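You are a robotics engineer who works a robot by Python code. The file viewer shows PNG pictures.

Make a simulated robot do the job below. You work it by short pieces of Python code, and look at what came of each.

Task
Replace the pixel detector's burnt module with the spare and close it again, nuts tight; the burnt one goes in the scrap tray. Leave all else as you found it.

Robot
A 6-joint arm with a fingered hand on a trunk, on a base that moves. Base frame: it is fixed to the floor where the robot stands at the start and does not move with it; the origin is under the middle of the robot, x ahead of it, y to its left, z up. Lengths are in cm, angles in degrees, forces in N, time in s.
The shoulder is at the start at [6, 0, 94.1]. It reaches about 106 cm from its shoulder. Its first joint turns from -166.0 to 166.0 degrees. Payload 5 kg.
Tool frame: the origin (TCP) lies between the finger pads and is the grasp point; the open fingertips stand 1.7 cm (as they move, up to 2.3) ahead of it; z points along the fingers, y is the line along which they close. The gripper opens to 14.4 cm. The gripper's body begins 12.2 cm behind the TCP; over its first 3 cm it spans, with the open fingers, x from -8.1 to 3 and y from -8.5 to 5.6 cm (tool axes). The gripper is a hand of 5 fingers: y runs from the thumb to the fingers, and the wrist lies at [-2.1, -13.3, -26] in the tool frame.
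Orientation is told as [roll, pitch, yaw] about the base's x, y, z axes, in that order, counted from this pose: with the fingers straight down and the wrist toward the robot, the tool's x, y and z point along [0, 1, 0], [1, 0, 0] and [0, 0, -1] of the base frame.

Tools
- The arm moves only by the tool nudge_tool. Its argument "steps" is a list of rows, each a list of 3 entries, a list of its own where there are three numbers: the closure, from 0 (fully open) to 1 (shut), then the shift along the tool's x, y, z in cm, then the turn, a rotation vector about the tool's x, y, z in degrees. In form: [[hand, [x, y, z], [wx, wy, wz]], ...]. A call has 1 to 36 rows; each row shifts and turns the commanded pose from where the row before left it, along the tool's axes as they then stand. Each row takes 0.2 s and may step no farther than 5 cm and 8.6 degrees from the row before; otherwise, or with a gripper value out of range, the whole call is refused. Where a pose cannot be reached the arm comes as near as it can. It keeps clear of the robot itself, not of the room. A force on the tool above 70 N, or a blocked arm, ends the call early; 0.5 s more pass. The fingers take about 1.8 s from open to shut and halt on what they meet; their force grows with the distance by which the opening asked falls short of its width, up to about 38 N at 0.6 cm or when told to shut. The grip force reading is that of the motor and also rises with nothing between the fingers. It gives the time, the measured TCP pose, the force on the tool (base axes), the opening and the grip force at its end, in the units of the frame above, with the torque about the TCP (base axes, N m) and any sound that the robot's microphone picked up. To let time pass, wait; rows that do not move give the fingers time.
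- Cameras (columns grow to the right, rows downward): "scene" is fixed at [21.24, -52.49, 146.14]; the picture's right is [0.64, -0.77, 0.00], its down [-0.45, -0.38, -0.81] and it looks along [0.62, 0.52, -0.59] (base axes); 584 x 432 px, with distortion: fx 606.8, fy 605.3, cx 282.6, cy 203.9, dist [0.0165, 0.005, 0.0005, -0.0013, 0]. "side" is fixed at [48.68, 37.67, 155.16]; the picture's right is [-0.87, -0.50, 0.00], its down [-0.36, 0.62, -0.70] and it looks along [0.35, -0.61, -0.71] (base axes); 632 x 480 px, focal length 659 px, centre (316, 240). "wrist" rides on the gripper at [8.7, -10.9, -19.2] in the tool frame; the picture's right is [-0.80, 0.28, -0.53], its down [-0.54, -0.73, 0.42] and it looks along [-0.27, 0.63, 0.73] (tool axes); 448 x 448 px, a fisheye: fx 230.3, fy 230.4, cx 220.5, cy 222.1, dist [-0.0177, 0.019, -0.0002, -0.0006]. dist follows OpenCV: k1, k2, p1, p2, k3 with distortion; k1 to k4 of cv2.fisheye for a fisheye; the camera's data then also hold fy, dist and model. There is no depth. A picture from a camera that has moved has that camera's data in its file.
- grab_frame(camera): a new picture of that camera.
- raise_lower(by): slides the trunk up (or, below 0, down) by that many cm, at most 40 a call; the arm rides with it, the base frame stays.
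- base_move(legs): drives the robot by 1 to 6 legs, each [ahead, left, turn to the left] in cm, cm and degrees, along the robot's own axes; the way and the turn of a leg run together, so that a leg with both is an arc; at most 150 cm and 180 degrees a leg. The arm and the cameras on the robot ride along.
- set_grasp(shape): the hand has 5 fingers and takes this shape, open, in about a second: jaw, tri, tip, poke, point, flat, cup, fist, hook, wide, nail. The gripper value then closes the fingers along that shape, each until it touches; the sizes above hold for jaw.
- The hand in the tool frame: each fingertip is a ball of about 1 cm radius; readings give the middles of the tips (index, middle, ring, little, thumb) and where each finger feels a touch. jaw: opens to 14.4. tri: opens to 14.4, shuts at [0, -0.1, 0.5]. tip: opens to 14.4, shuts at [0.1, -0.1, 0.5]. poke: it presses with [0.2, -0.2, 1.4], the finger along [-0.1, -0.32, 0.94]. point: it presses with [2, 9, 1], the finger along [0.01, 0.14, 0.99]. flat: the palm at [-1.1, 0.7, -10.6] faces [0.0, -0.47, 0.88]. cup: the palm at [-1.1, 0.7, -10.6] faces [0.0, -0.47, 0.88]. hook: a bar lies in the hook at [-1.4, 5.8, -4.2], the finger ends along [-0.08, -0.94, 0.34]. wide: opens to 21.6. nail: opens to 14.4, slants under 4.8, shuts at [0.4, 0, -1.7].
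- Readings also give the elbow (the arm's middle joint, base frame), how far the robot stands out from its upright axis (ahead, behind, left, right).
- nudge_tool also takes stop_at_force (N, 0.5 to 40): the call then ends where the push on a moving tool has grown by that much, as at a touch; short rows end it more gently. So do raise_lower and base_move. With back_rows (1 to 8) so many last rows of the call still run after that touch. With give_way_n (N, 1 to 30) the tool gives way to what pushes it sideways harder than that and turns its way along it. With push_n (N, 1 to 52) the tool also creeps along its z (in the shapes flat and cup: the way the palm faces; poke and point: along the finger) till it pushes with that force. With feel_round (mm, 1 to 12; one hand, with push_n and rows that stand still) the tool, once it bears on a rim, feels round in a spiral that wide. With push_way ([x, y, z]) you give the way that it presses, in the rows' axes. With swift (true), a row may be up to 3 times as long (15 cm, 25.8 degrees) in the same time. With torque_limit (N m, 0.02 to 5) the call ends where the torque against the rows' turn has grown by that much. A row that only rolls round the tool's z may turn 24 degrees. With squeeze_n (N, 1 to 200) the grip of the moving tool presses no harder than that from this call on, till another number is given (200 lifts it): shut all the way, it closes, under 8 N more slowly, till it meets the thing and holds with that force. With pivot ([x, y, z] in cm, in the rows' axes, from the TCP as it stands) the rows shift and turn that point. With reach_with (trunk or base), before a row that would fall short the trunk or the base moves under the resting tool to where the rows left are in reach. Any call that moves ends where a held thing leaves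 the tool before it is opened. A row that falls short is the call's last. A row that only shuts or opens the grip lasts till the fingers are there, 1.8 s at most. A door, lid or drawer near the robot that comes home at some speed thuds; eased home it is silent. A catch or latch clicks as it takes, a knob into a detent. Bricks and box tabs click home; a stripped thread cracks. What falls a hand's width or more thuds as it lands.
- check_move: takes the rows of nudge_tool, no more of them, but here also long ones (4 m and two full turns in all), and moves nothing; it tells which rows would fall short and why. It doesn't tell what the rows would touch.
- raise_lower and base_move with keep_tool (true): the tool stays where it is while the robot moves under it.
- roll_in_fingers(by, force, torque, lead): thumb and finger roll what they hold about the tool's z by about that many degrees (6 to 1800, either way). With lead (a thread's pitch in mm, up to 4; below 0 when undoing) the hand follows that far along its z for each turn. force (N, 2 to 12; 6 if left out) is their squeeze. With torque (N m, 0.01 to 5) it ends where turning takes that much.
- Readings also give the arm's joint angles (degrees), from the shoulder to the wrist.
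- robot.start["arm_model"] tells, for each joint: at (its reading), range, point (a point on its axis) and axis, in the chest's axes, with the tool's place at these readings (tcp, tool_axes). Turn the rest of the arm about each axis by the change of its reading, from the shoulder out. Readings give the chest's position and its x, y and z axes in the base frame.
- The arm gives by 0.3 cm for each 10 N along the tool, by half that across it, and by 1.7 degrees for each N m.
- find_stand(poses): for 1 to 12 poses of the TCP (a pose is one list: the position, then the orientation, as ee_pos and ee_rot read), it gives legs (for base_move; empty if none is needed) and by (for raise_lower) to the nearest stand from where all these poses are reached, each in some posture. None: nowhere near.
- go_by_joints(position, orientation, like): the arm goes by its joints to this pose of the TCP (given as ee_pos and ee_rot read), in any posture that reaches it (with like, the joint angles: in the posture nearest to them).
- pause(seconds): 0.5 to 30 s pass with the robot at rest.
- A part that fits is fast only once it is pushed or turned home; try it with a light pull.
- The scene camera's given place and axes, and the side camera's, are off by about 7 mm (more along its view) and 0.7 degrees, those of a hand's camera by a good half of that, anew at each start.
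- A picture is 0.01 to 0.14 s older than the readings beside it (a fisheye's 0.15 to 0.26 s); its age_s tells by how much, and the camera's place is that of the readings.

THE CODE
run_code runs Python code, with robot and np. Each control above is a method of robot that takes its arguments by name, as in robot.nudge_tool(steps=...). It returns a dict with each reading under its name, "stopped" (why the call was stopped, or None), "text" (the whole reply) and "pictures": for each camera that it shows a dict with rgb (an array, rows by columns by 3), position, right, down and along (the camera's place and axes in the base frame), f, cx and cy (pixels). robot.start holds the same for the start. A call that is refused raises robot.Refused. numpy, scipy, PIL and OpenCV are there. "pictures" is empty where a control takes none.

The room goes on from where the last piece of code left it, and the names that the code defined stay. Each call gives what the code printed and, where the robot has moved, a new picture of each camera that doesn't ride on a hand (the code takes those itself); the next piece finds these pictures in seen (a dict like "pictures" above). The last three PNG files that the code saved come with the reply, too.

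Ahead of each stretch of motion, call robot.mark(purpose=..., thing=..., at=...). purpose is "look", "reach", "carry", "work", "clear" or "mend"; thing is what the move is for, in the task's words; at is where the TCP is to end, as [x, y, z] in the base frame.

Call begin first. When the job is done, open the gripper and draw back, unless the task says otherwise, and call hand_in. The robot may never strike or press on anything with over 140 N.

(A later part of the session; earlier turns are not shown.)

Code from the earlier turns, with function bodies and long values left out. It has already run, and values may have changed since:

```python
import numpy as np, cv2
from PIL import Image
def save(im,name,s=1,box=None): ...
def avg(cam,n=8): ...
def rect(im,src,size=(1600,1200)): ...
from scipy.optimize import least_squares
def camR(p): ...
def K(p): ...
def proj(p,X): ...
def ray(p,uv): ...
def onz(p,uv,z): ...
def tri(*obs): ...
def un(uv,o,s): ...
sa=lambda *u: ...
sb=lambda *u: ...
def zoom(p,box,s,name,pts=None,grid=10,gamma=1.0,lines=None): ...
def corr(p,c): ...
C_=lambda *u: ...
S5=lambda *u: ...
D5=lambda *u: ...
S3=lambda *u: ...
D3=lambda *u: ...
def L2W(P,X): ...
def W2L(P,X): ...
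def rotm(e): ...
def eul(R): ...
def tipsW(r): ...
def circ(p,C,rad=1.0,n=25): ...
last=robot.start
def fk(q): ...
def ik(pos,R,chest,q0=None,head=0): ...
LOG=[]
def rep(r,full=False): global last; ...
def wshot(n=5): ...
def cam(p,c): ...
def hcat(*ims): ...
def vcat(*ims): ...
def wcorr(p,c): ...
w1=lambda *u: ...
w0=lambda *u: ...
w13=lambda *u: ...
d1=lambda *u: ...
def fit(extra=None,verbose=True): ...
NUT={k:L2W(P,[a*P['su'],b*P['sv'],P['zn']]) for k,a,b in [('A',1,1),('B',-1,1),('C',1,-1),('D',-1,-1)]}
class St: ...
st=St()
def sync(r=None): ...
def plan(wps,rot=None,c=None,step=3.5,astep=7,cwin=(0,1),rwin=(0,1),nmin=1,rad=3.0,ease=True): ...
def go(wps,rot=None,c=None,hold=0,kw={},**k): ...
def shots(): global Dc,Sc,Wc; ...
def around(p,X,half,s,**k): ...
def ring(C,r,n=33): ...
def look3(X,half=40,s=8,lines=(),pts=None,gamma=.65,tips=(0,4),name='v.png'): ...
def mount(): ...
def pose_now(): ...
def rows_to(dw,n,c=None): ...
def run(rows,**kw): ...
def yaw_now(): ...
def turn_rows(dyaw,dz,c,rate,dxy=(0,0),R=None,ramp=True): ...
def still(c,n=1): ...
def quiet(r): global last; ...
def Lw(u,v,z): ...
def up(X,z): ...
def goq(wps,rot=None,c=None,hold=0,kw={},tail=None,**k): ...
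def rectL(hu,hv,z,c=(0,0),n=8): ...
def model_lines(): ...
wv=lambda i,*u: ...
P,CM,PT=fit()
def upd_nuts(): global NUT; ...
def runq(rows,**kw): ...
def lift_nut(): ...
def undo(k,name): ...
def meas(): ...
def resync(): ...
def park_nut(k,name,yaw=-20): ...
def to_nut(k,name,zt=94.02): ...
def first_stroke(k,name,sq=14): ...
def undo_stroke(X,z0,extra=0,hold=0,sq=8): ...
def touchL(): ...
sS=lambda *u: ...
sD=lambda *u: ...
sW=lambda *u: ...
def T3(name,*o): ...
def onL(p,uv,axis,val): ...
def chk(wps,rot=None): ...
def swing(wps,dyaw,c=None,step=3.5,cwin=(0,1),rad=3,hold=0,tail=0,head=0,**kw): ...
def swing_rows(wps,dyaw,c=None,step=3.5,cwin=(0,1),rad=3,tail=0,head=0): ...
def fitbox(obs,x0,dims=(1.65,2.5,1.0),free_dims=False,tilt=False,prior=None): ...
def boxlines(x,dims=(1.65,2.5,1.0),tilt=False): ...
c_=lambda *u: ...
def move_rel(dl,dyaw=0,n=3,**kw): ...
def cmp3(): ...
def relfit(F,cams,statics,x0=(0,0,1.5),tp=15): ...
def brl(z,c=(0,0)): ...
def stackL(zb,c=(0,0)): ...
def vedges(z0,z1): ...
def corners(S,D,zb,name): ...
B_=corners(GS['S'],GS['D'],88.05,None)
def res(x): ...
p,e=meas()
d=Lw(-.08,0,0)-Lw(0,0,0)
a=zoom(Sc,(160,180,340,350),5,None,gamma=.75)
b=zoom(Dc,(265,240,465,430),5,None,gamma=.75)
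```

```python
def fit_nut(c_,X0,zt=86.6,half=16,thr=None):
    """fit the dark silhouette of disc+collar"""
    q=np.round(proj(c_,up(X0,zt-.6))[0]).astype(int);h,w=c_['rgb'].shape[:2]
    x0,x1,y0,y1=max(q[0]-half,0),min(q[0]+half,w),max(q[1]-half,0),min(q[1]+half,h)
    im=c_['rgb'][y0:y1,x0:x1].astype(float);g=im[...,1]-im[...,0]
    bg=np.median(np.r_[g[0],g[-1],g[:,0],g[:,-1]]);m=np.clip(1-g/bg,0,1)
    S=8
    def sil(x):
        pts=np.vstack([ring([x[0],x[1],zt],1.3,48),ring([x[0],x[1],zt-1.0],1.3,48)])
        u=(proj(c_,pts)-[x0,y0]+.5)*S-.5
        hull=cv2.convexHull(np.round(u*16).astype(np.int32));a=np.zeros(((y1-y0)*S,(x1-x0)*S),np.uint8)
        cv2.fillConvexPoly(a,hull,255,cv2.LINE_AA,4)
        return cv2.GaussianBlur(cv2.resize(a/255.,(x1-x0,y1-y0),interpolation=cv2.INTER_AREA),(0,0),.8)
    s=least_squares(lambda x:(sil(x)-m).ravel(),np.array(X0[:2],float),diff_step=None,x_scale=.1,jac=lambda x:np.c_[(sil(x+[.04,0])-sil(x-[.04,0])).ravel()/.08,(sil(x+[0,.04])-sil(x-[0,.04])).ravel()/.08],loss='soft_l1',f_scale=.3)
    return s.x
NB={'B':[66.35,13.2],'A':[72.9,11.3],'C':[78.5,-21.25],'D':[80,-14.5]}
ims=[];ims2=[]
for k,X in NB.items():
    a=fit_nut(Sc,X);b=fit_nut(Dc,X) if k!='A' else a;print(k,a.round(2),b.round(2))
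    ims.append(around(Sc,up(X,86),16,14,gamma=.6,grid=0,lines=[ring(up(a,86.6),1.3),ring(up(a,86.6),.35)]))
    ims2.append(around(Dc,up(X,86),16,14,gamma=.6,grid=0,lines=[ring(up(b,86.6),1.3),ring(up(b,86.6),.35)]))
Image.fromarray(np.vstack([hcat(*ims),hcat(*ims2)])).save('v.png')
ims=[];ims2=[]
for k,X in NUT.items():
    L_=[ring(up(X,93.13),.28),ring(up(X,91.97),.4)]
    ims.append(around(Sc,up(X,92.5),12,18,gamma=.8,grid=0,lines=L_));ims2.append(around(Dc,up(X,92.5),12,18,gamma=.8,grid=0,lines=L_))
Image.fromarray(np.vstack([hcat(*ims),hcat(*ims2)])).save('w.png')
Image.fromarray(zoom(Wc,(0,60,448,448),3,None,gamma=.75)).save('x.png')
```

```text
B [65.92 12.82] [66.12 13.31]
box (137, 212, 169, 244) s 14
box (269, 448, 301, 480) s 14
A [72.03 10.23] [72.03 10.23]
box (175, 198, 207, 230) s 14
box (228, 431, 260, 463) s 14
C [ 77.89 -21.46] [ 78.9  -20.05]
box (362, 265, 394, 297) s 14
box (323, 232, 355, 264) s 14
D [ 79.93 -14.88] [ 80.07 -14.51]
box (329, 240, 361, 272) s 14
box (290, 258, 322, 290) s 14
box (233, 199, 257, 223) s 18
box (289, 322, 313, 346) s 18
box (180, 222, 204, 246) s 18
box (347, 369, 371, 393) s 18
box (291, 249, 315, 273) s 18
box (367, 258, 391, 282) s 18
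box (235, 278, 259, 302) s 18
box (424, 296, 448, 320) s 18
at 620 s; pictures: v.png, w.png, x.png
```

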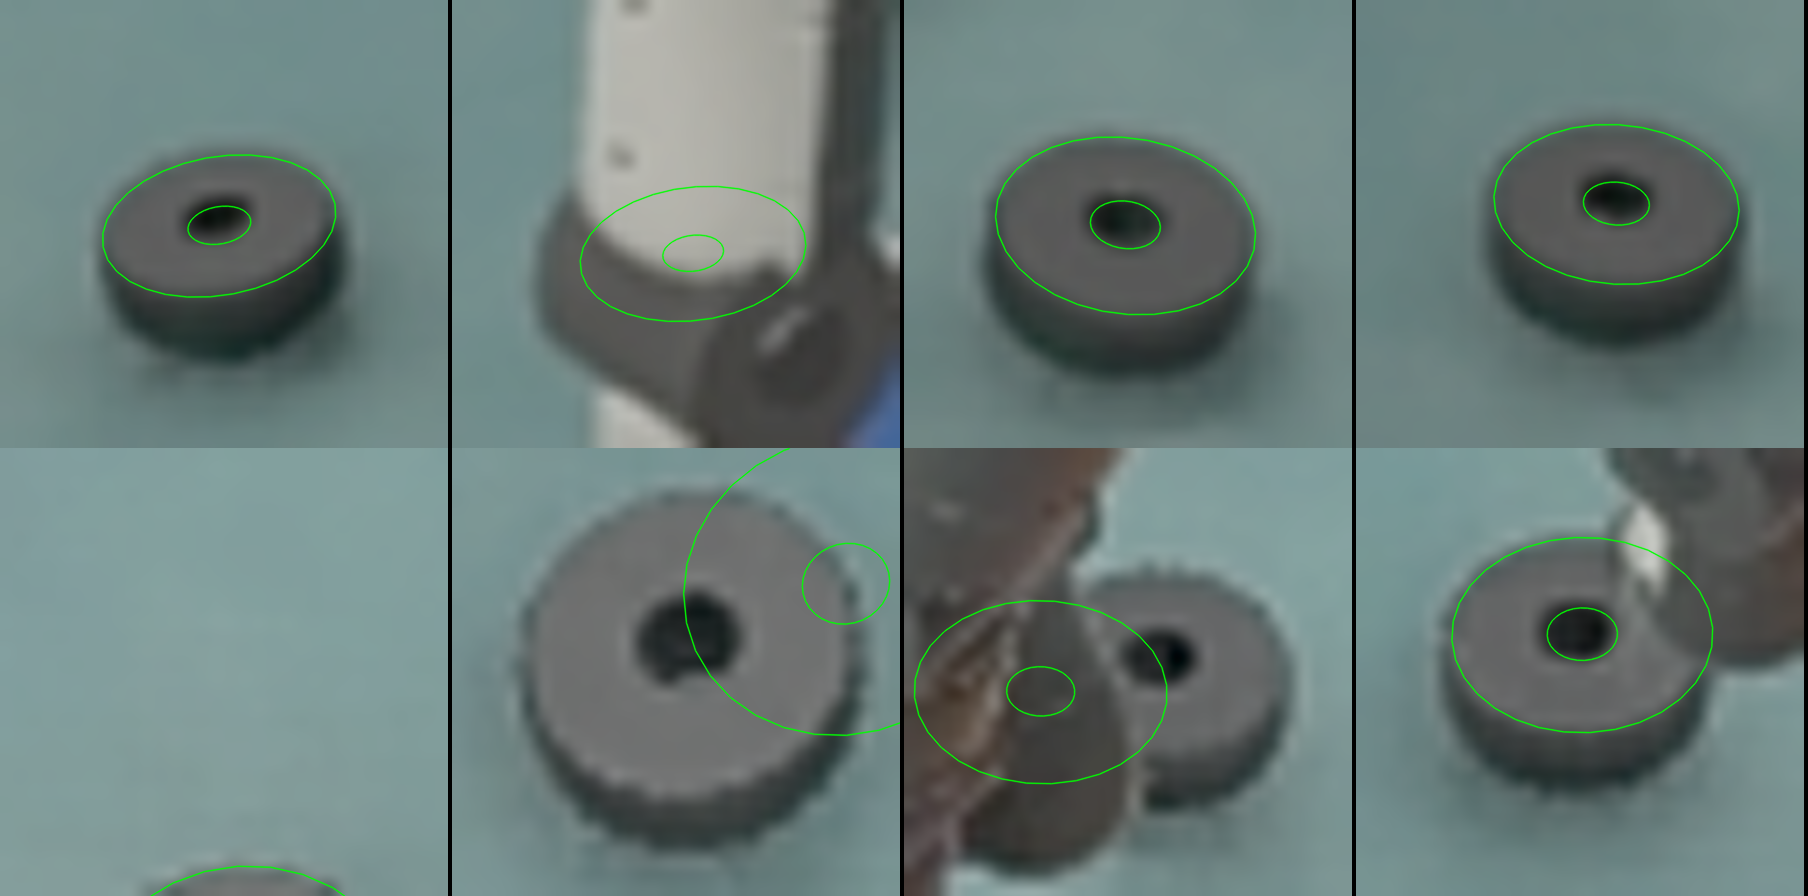

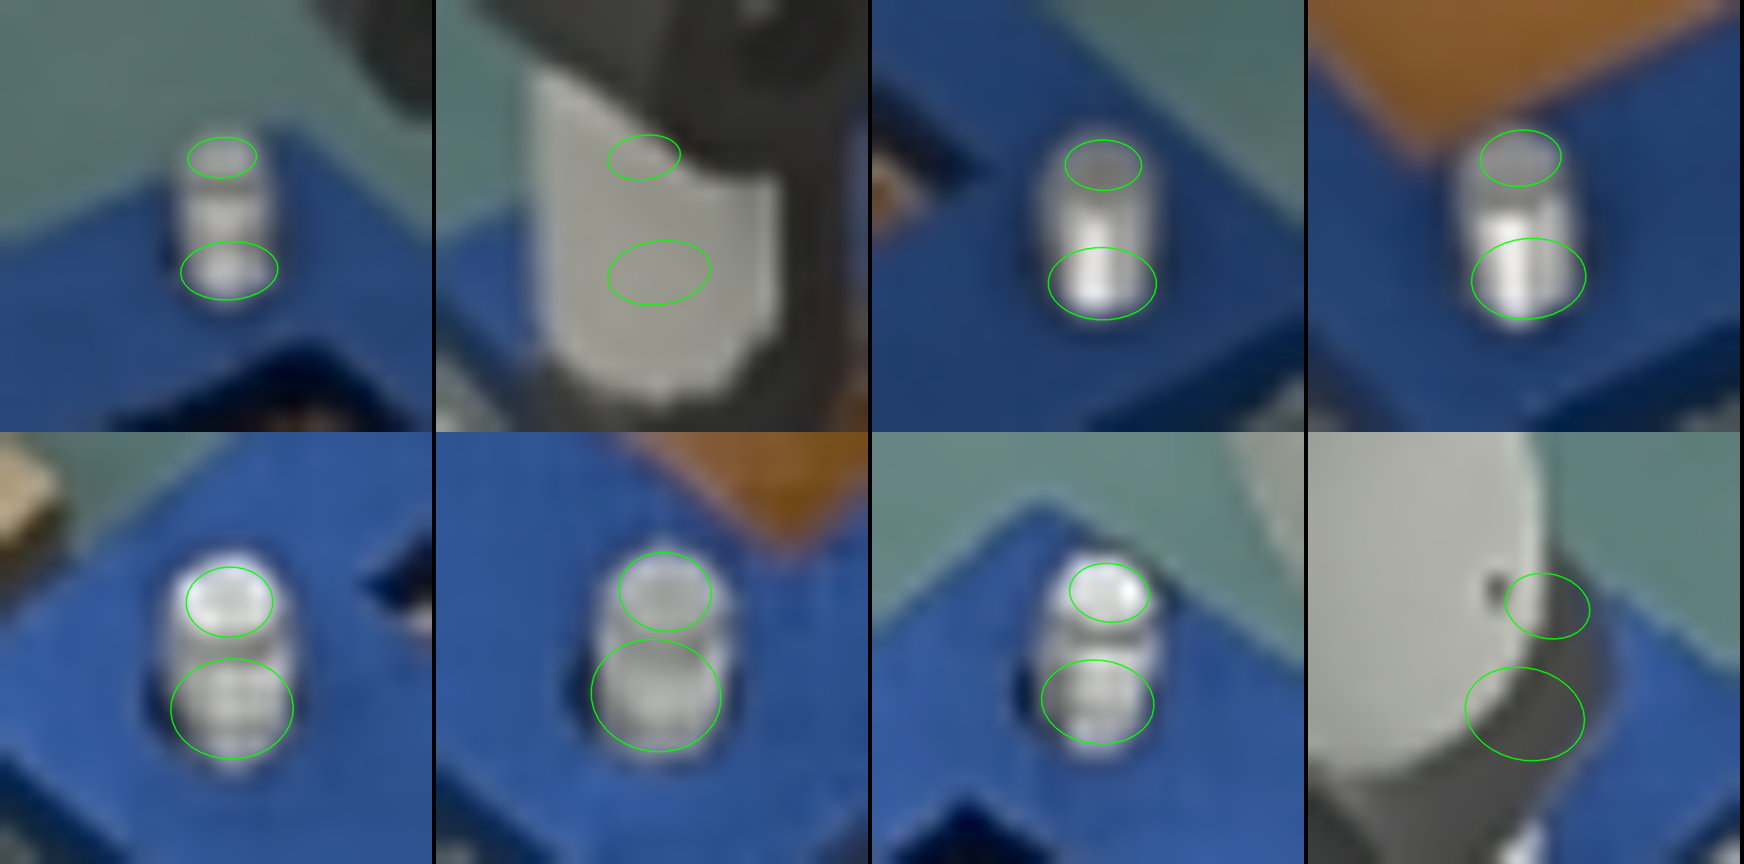

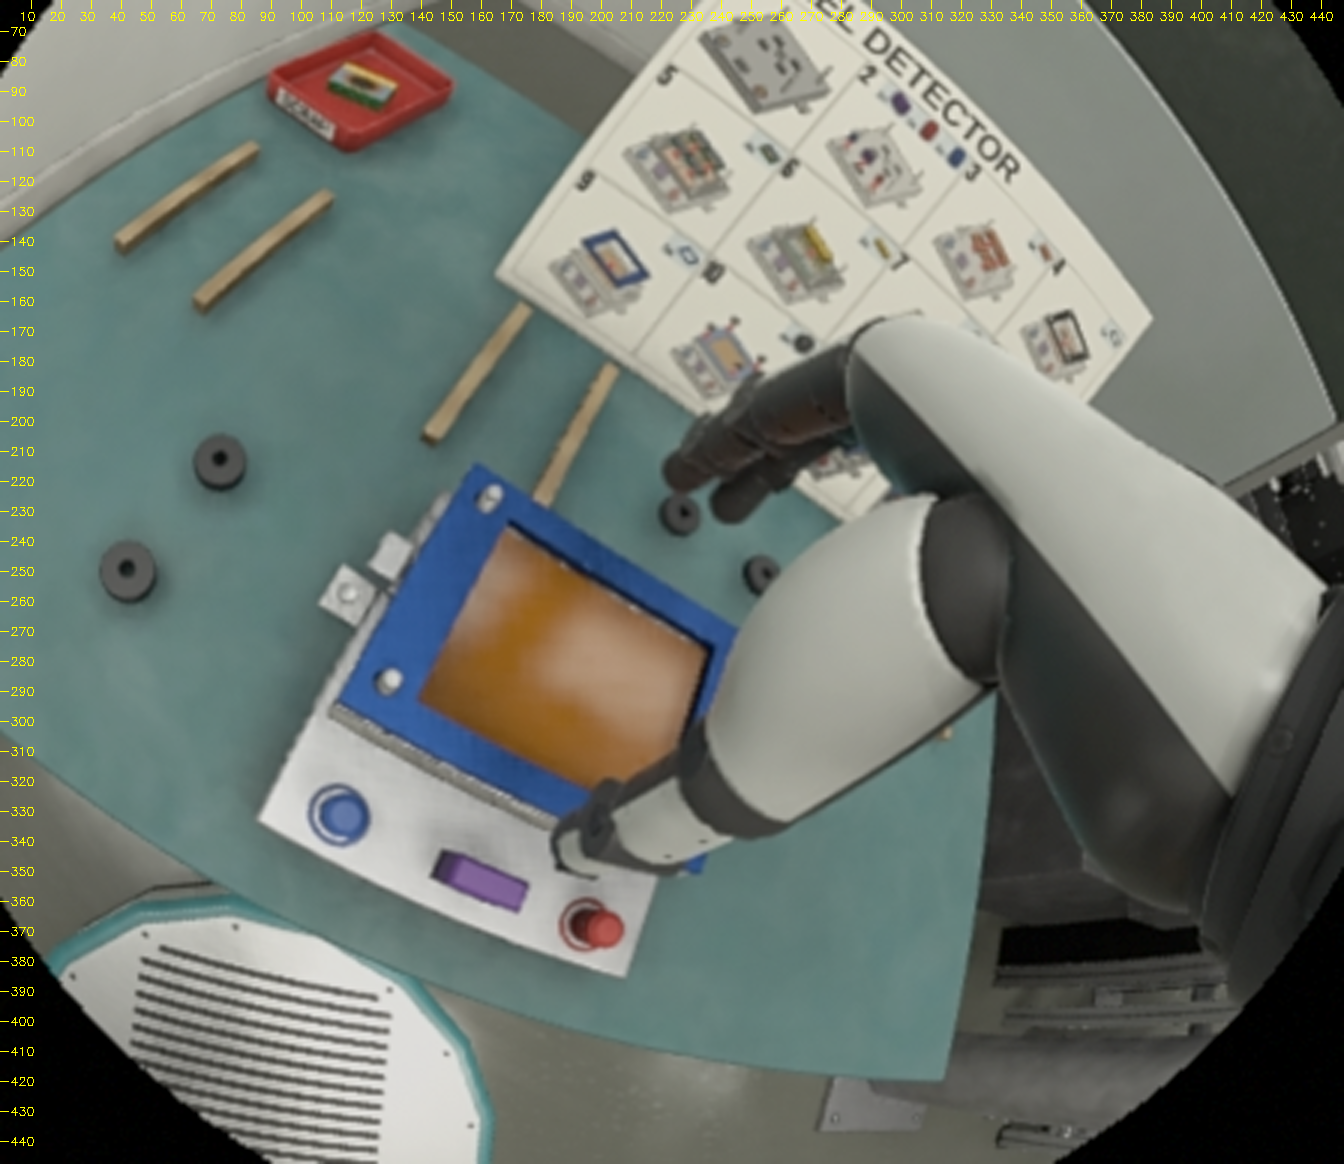

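```python
def hole_px(c_,X,it=4,rr=.8):
    """centroid of the dark hole in a nut's top face near world point X"""
    g=c_['rgb'].astype(float).mean(2);h,w=g.shape
    ring_=proj(c_,ring(X,rr,25));q0=proj(c_,X)[0];poly=ring_-q0
    # start at the darkest spot close by
    yy,xx=np.mgrid[:h,:w];R_=np.abs(poly).max()
    q=q0.copy();gs=cv2.GaussianBlur(g,(0,0),.8)-cv2.GaussianBlur(g,(0,0),R_*.5)
    m=(xx-q[0])**2+(yy-q[1])**2<(R_*.8)**2
    if not m.any(): return None
    i=np.argmin(np.where(m,gs,1e9));q=np.array([xx.ravel()[i],yy.ravel()[i]],float)
    for k in range(it):
        a=np.zeros((h,w),np.uint8);cv2.fillConvexPoly(a,np.round((poly+q)*16).astype(np.int32),1,8,4)
        v=g[a>0];lv=np.percentile(v,65);wt=np.clip(lv-g-.15*(lv-v.min()),0,None)*a
        q=np.array([(wt*xx).sum(),(wt*yy).sum()])/wt.sum()
    return q
for k,X,cs in (('B',[66.2,13.1,86.55],(Sc,Wc)),('A',[72.8,11.25,86.55],(Dc,Wc)),('C',[78.3,-21.2,86.55],(Sc,Dc,Wc)),('D',[80,-14.5,86.55],(Sc,Dc,Wc))):
    ob=[(c_,hole_px(c_,np.array(X))) for c_ in cs]
    print(k,[o[1].round(1).tolist() for o in ob],[onz(c_,u,86.55)[:2].round(2).tolist() for c_,u in ob],tri(*ob))
```

```text
B [[152.0, 227.0], [41.7, 248.9]] [[66.04, 13.02], [66.32, 13.21]] (array([66.34, 13.34, 86.23]), [0.0666890302908225, 0.0666890302908191])
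A [[244.4, 444.0], [72.8, 212.3]] [[72.87, 11.22], [72.99, 11.12]] (array([72.98, 11.15, 86.43]), [0.0597404636877086, 0.05974046368770762])
C [[377.2, 280.2], [339.2, 246.9], [255.2, 250.6]] [[77.98, -21.39], [78.23, -20.93], [78.14, -21.1]] (array([ 78.31, -21.24,  86.26]), [0.04624341334495751, 0.07058607238689088, 0.07571027944993627])
D [[347.0, 253.5], [305.3, 270.5], [227.7, 230.2]] [[80.07, -14.77], [80.16, -14.57], [80.2, -14.51]] (array([ 80.27, -14.65,  86.38]), [0.02471169727709546, 0.05046935650728565, 0.06559962019279462])
at 620 s; pictures: none, as the robot has not moved
```

```python
NB={'B':np.array([66.3,13.27,86.35]),'A':np.array([72.95,11.17,86.35]),'C':np.array([78.3,-21.24,86.35]),'D':np.array([80.2,-14.6,86.35])}
YA,YB=70,-125
ch=np.array(last['chest position'])
for k in 'BCAD':
    for X in (up(NB[k],86.9),up(NUT[k],94.2)):
        q,e=ik(X,rotm([0,0,YA]),ch,np.array([25,8,0,103,9,94,-140.]));print(k,X,q.round(0),round(e,3))
robot.mark(purpose='reach',thing='the near-left nut on the bench',at=[float(v) for v in up(NB['B'],86.9)])
r=robot.set_grasp(shape='tip');quiet(r);st.c=0.0
resync()
goq([up(NB['B'],98),up(NB['B'],88.8)],rot=[0,0,YA],c=.71,cwin=(0,.55),rwin=(0,.85),step=3.2,astep=8,rad=5,hold=1,kw=dict(squeeze_n=8))
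p,e=meas();print(p,e,last['fingertips'])
shots()
look3(NB['B'],half=30,s=10,name='v.png',lines=[ring(NB['B'],1.3),ring(NB['B'],.35)])
```

```text
B [66.3  13.27 86.9 ] [  -0.    1.    0.  117.   26.   65. -111.] 0.0
B [64.06  0.98 94.2 ] [  17.   -3.    0.  112.   13.   87. -124.] 0.0
C [ 78.3  -21.24  86.9 ] [  32.   36.    0.   70.    4.  102. -141.] 0.0
C [ 69.31 -14.87  94.2 ] [  32.   15.    0.   90.    4.  102. -140.] 0.0
A [72.95 11.17 86.9 ] [   2.   12.    0.  105.   23.   69. -113.] 0.0
A [72.77 -1.23 94.2 ] [  16.   11.    0.   95.   12.   89. -123.] 0.0
D [ 80.2 -14.6  86.9] [  26.   33.    0.   74.    9.   96. -134.] 0.0
D [ 60.59 -12.66  94.2 ] [  35.    2.    0.  107.    4.  101. -144.] 0.0
t 626.3 p [66.42, 13.54, 88.28] [0.4, 0.1, 69.6] F [0.4, -0.1, 0.0] T [0.01, 0.05, 0.0] op 4.13 g 0.1 touch None [] 
[66.45 13.51 88.46] [ 0.58  0.04 69.67] [[0.0, 3.04, 0.55], [-1.26, -0.5, -6.67], [-3.5, -0.97, -7.84], [-5.27, -1.15, -8.78], [-0.06, -3.19, 0.46]]
box (122, 197, 182, 257) s 10
box (255, 420, 315, 480) s 10
box (180, 249, 240, 309) s 10
at 626 s; pictures: scene, side, v.png
```

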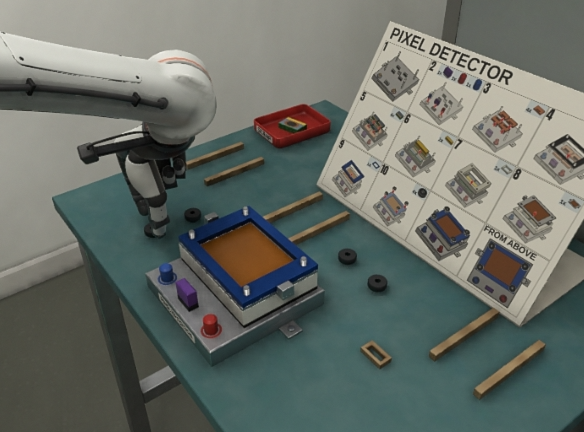

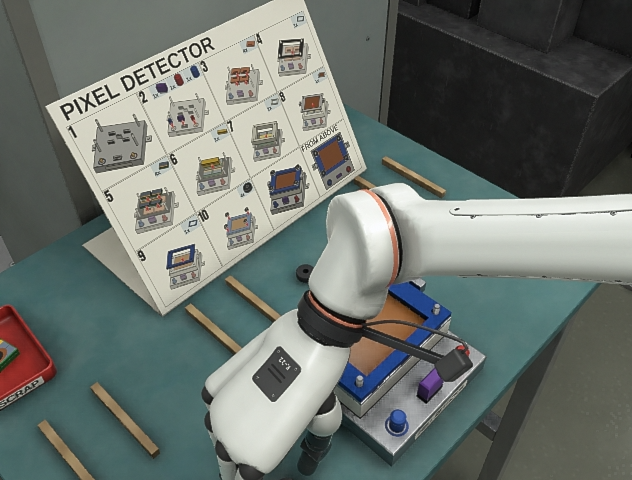

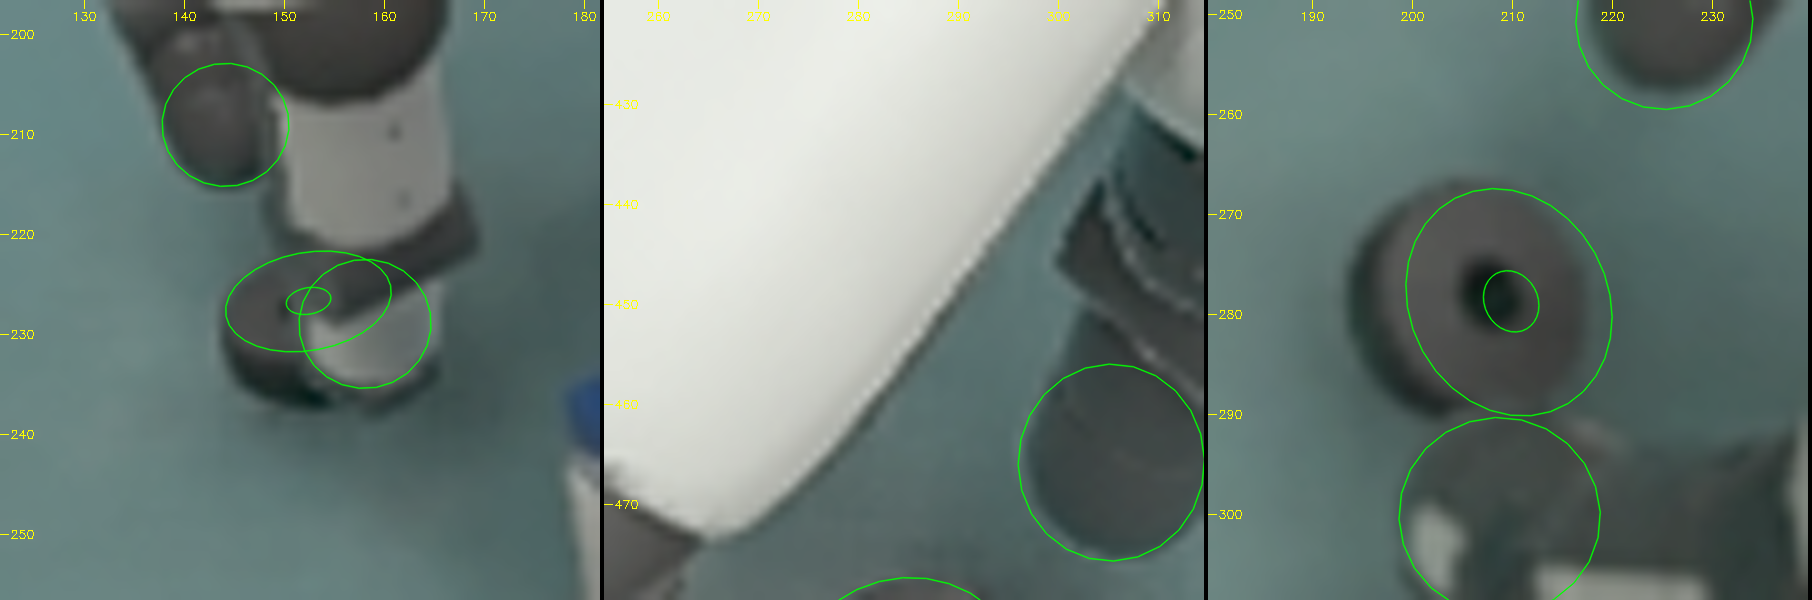

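```python
u=hole_px(Wc,NB['B']);Xn=onz(Wc,u,86.35);print(u,Xn,'tool',rotm(e).T@(Xn-p))
Rw=camR(Wc);print(Wc['position'],pose_now())
```

```text
[208.13 278.32] [66.09 13.27 86.35] tool [ 0.24 -0.35  2.11]
[ 54.33   6.43 107.88] (array([66.45, 13.51, 88.46]), array([ 0.58,  0.04, 69.67]))
at 626 s; pictures: none, as the robot has not moved
```

```python
def nut_in_tool(zt,X0=None):
    p,e=meas();w=wcorr(wshot(),CM['wc'])
    X0=up(p,zt) if X0 is None else X0
    u=hole_px(w,X0);X=onz(w,u,zt);return X,rotm(e).T@(X-p),u,p,e
resync()
goq([up(Xn,87.8),up(Xn,86.92)],rot=[0,0,YA],rwin=(0,.6),step=.45,rad=.4,kw=dict(stop_at_force=2.5))
print(nut_in_tool(86.35))
shots()
look3(NB['B'],half=30,s=10,name='v.png',lines=[ring(up(Xn,86.35),1.3),ring(up(Xn,86.35),.35)])
```

```text
t 627.6 p [66.07, 13.18, 87.1] [-0.4, 0.0, 70.1] F [-0.3, -0.7, -0.2] T [0.02, 0.0, -0.02] op 4.19 g 0.1 touch None [] 
(array([66.25, 13.2 , 86.35]), array([-0.05,  0.19,  0.78]), array([218.05, 272.46]), array([66.13, 13.04, 87.13]), array([-0.15, -0.04, 70.17]))
box (122, 197, 182, 257) s 10
box (255, 420, 315, 480) s 10
box (188, 242, 248, 302) s 10
at 628 s; pictures: scene, side, v.png
```

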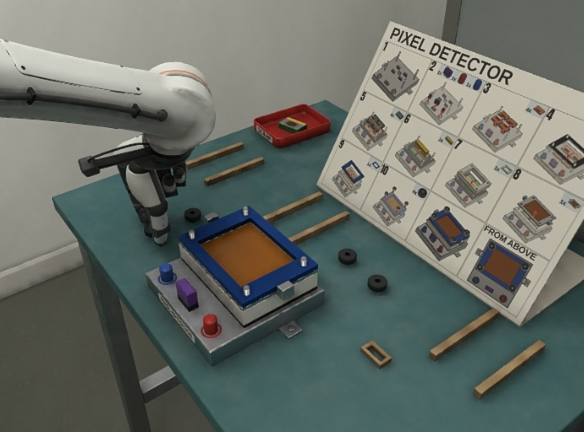

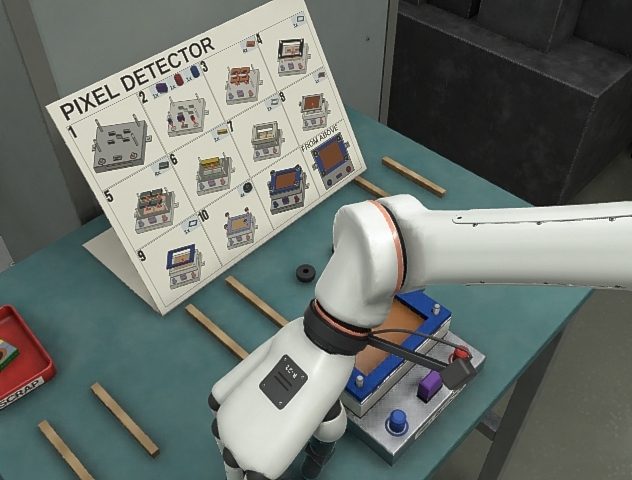

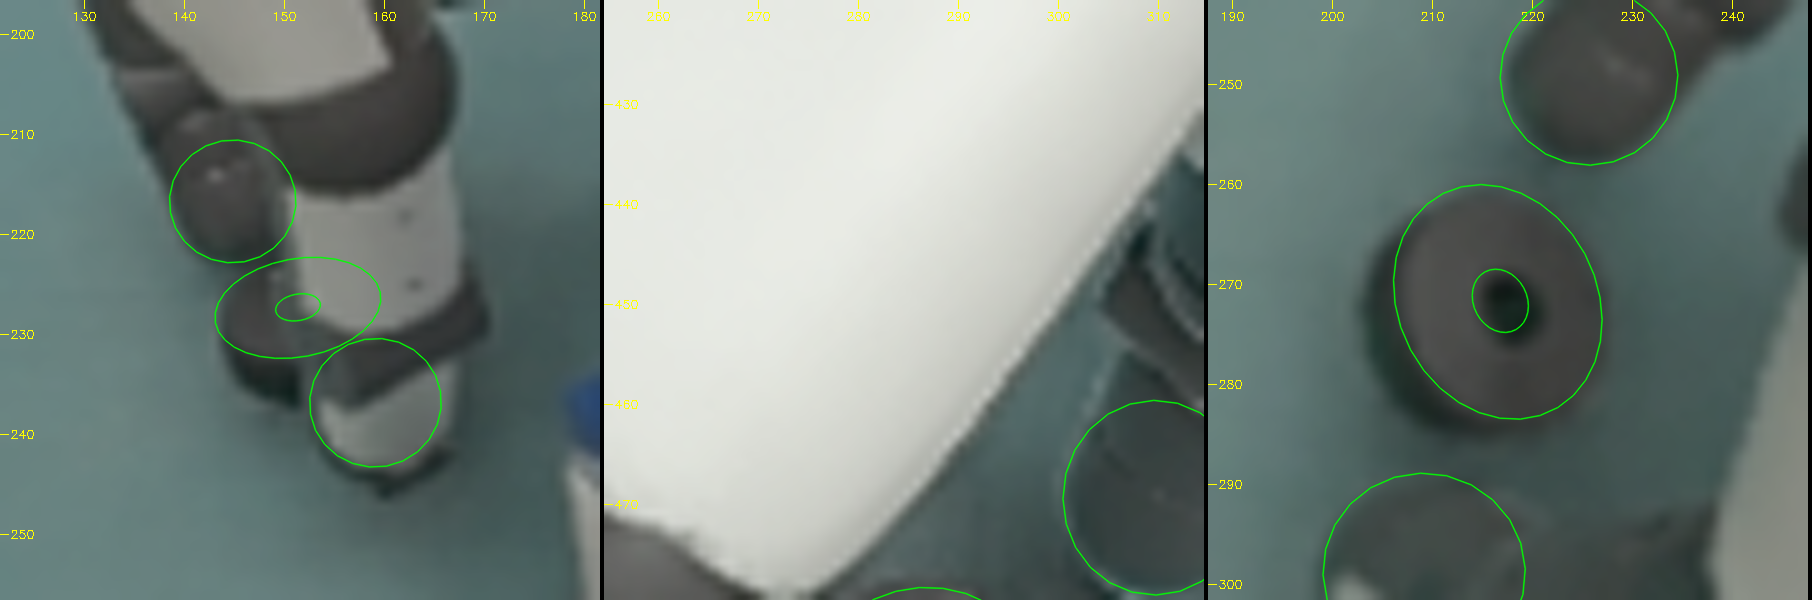

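```python
r=runq([[.71,[-.02,.08,.12],[0,0,0]]]*2,stop_at_force=2.5)
r=runq(still(1),squeeze_n=8);print(last['fingertips'],nut_in_tool(86.35))
robot.mark(purpose='carry',thing='the near-left nut',at=[float(v) for v in up(NUT['B'],94.65)])
pg,eg=meas()
resync()
goq([up(st.p,97.2),up(NUT['B'],97.2),up(NUT['B'],95.7)],rot=[0,0,YA],step=3,rad=2.5,hold=1)
p,e=meas();print(p,e,last['fingertips'])
shots()
zt=p[2]-(pg[2]-86.35)
print(nut_in_tool(zt))
look3(up(NUT['B'],94),half=24,s=13,name='v.png',lines=[ring(up(NUT['B'],zt),1.3),ring(up(NUT['B'],zt),.35),ring(up(NUT['B'],93.13),.28)],tips=None)
```

```text
t 628.9 p [66.34, 13.27, 86.84] [-0.4, -0.3, 70.2] F [-0.1, 0.3, 1.5] T [0.06, -0.02, 0.04] op 4.14 g 0.0 touch [[0.41, 3.37, 1.66], None, None, None, None] [] stopped in row 2: the force on the tool changed by as much as was aske
t 630.4 p [66.37, 13.24, 86.87] [-0.4, 0.0, 70.0] F [0.38, 0.54, 1.76] T [0.04, -0.02, 0.0] op 2.05 g 7.8 touch [[0.25, 1.25, 0.8], None, None, None, [0.12, -1.54, 0.34]] [] 
[[0.09, 1.91, 0.66], [-1.14, -0.45, -7.4], [-3.51, -1.05, -8.5], [-5.1, -1.11, -9.34], [-0.01, -2.44, 0.44]] (array([66.33, 13.05, 86.35]), array([ 0.03, -0.07,  0.5 ]), array([218.1, 273.6]), array([66.38, 13.11, 86.85]), array([-0.25, -0.09, 70.04]))
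t 632.9 p [64.09, 1.08, 95.63] [0.1, 0.0, 70.1] F [-0.7, -1.0, 0.1] T [0.0, -0.02, 0.03] op 2.17 g 8.4 touch [[0.14, 1.09, 0.57], None, None, None, [-0.09, -1.62, 0.39]] [] 
[64.1   0.91 95.46] [ 0.17  0.15 70.13] [[0.09, 1.91, 0.66], [-1.2, -0.3, -8.29], [-3.59, -0.57, -9.32], [-5.21, -0.8, -10.03], [-0.01, -2.44, 0.44]]
(array([64.02,  0.88, 94.96]), array([ 0.05, -0.05,  0.5 ]), array([217.94, 273.29]), array([64.1 ,  0.91, 95.46]), array([ 0.17,  0.15, 70.13]))
box (166, 201, 214, 249) s 13
box (336, 349, 384, 397) s 13
box (190, 251, 238, 299) s 13
at 633 s; pictures: scene, side, v.png
```

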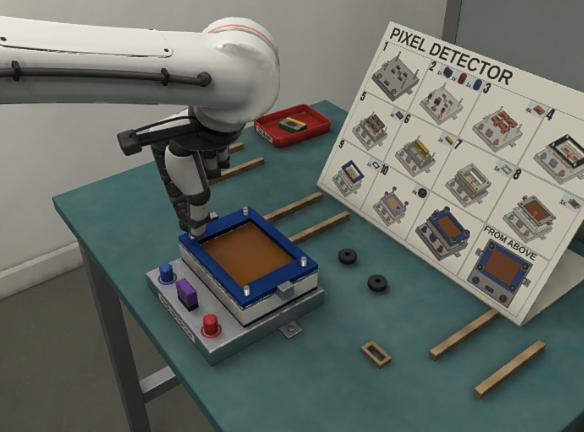

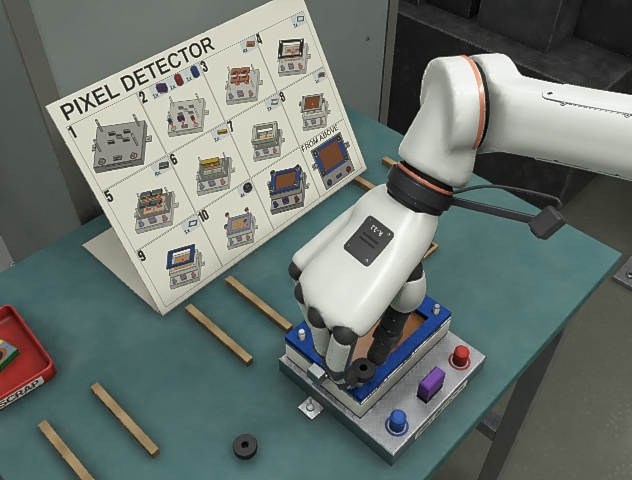

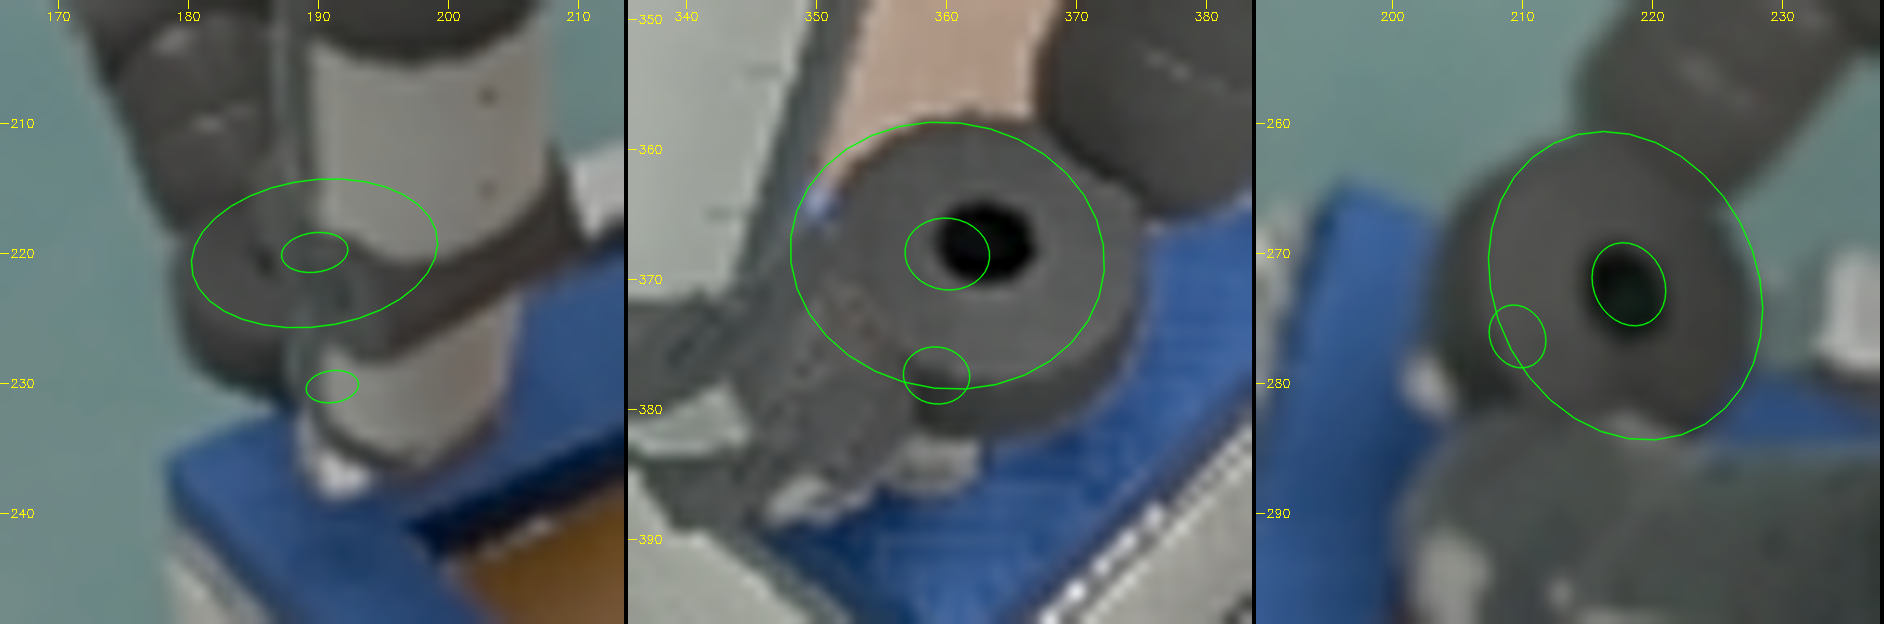

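```python
X0=up(NUT['B'],95.1)
uD=hole_px(Dc,X0);uW=hole_px(Wc,X0);print(uD,uW)
X,er=tri((Dc,uD),(Wc,uW));print(X,er,X-up(NUT['B'],0),'tool',rotm(e).T@(X-p))
T=tipsW(last)[[0,4]]
look3(up(NUT['B'],94.5),half=28,s=11,name='v.png',lines=[ring(X,1.3),ring(X,.35),ring(X-[0,0,1.0],1.3),ring(up(NUT['B'],93.13),.28),ring(up(NUT['B'],91.97),.4)]+model_lines()[:2])
```

```text
[363.  367.2] [217.94 273.3 ]
[63.84  0.82 95.15] [0.06098690119511713, 0.06098690119511803] [-0.22 -0.17 95.15] tool [ 0.21 -0.17  0.31]
box (162, 195, 218, 251) s 11
box (332, 342, 388, 398) s 11
box (188, 245, 244, 301) s 11
at 633 s; pictures: v.png
```

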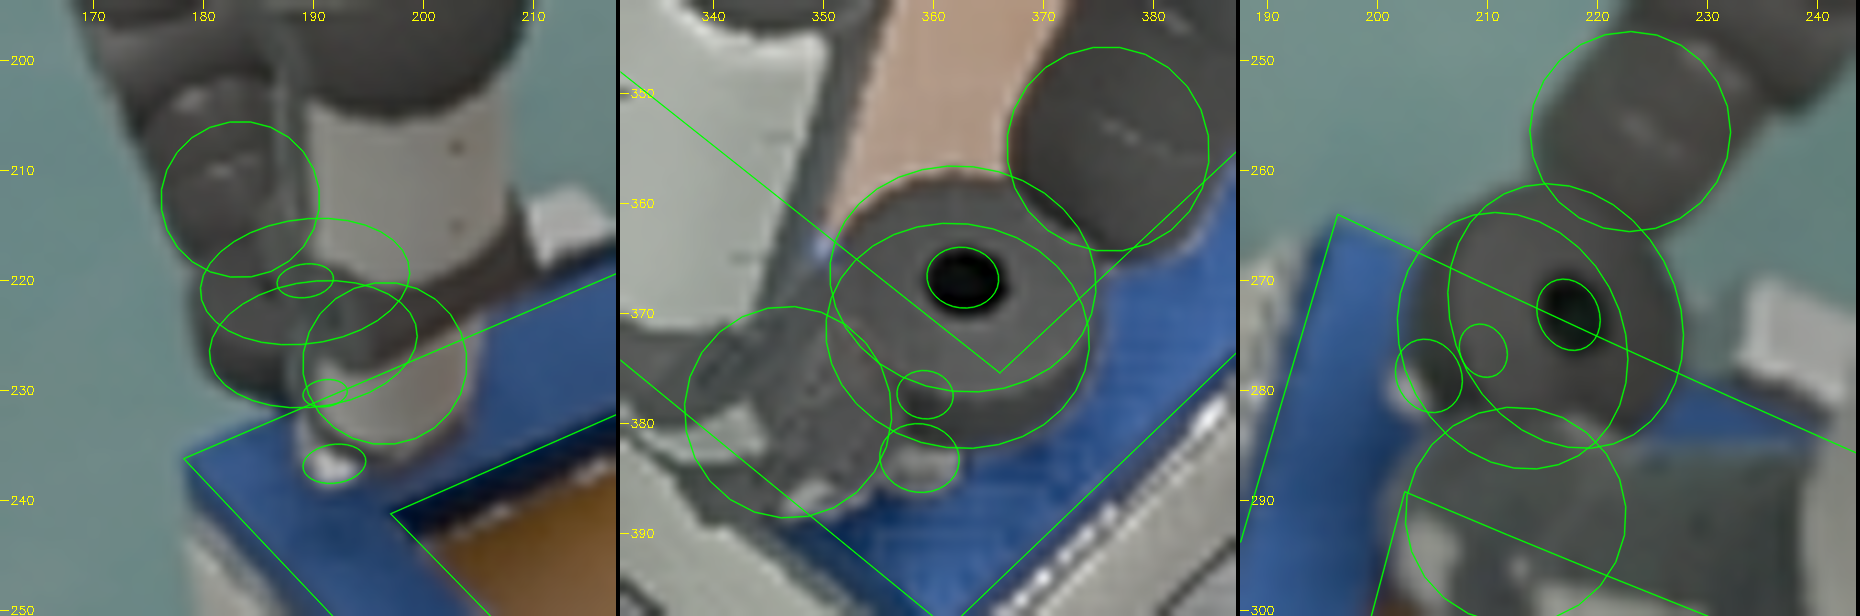

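```python
r=runq(rows_to([.26,.12,-.3],2)+still(1,1),stop_at_force=2.5)
def nutcheck(k,ztop,show=True):
    global p,e
    p,e=meas();shots();X0=up(NUT[k],ztop)
    uD=hole_px(Dc,X0);uW=hole_px(Wc,X0);uS=hole_px(Sc,X0)
    X,er=tri((Dc,uD),(Wc,uW));print('TCP',p,e,'D+W',X-up(NUT[k],0),np.round(er,2),'tool',rotm(e).T@(X-p),'uW',uW)
    X2,er2=tri((Sc,uS),(Wc,uW));print('S+W',X2-up(NUT[k],0),np.round(er2,2))
    if show: look3(up(NUT[k],ztop-.6),half=24,s=13,name='v.png',tips=None,lines=[ring(X0,1.3),ring(X0,.35),ring(X0-[0,0,1.0],1.3),ring(up(NUT[k],91.97),.4)])
    return X
X=nutcheck('B',94.85)
```

```text
t 633.7 p [64.24, 1.12, 95.44] [0.1, 0.1, 70.2] F [-0.3, -0.1, -0.5] T [0.02, -0.04, 0.0] op 2.17 g 8.4 touch [[0.07, 1.14, 0.62], None, None, None, [-0.04, -1.44, 0.43]] [] 
TCP [64.36  1.09 95.42] [ 0.15  0.03 70.04] D+W [-0.03 -0.02 95.2 ] [0.08 0.08] tool [ 0.27 -0.24  0.21] uW [217.95 273.39]
S+W [ 2.12  0.96 92.31] [0.27 0.27]
box (166, 200, 214, 248) s 13
box (336, 348, 384, 396) s 13
box (189, 251, 237, 299) s 13
at 634 s; pictures: scene, side, v.png
```

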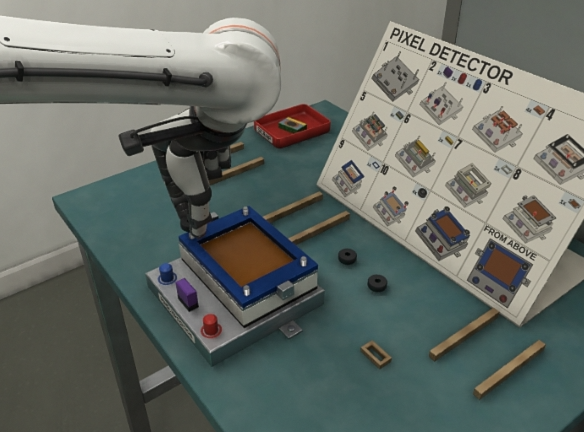

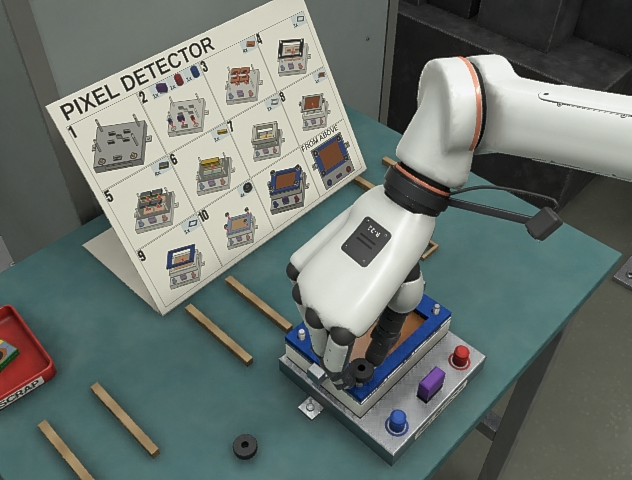

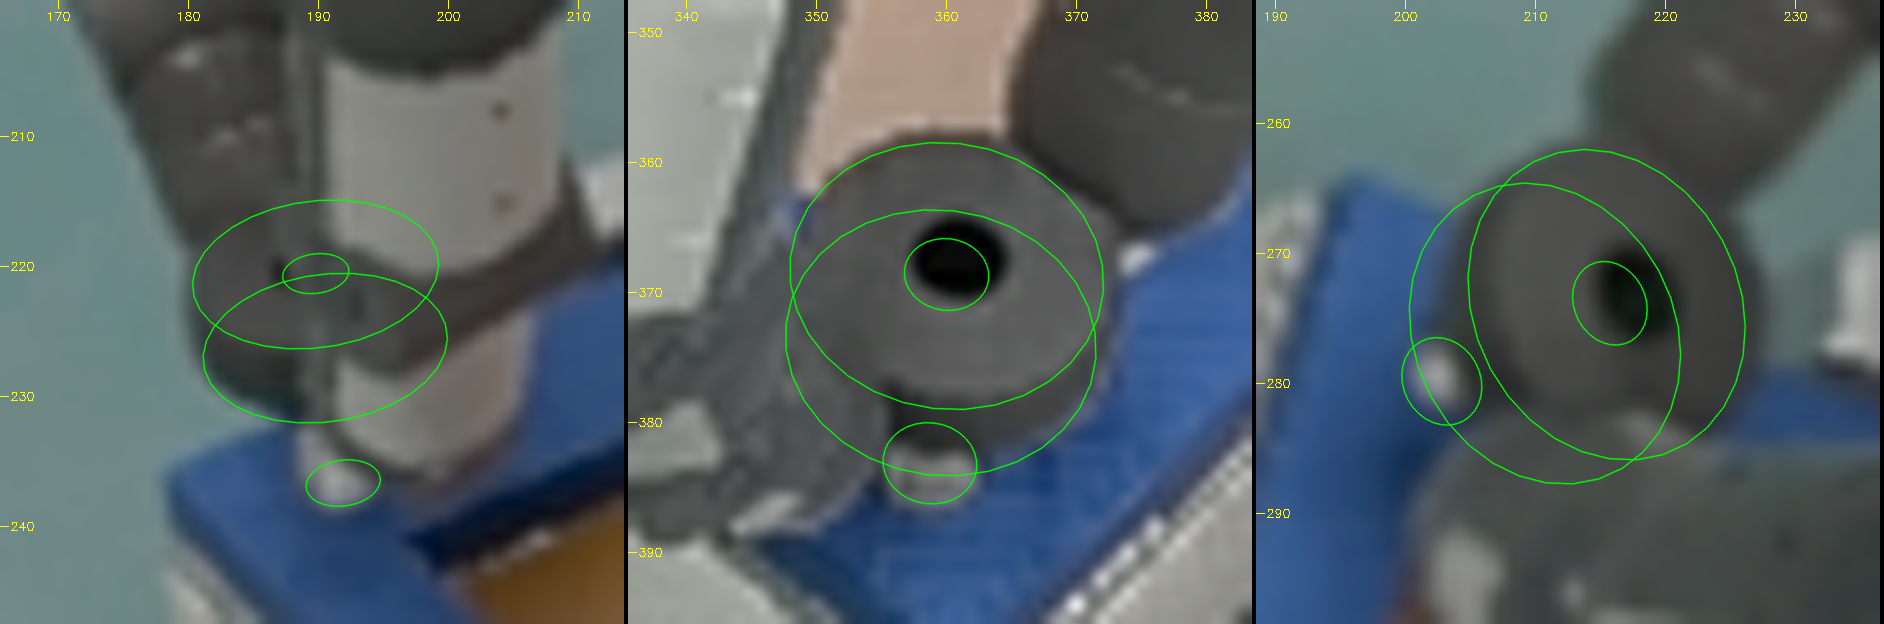

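```python
r=runq(rows_to([.03,.0,-.4],2)+rows_to([0,0,-.9],9),stop_at_force=2.5)
X=nutcheck('B',94.15)
```

```text
t 636.2 p [64.23, 1.16, 94.53] [0.1, 0.1, 70.2] F [1.5, -2.8, -0.9] T [0.0, -0.04, 0.03] op 2.0 g 7.7 touch [[0.13, 1.09, 0.6], None, None, None, [0.17, -1.38, 0.37]] [] stopped in row 10: the force on the tool changed by as much as was ask
TCP [64.33  1.14 94.53] [ 0.07  0.14 70.2 ] D+W [-0.02  0.12 94.33] [0.06 0.06] tool [ 0.26 -0.13  0.2 ] uW [218.19 272.47]
S+W [ 2.34  1.25 91.07] [0.27 0.27]
box (167, 204, 215, 252) s 13
box (335, 351, 383, 399) s 13
box (190, 251, 238, 299) s 13
at 636 s; pictures: scene, side, v.png
```

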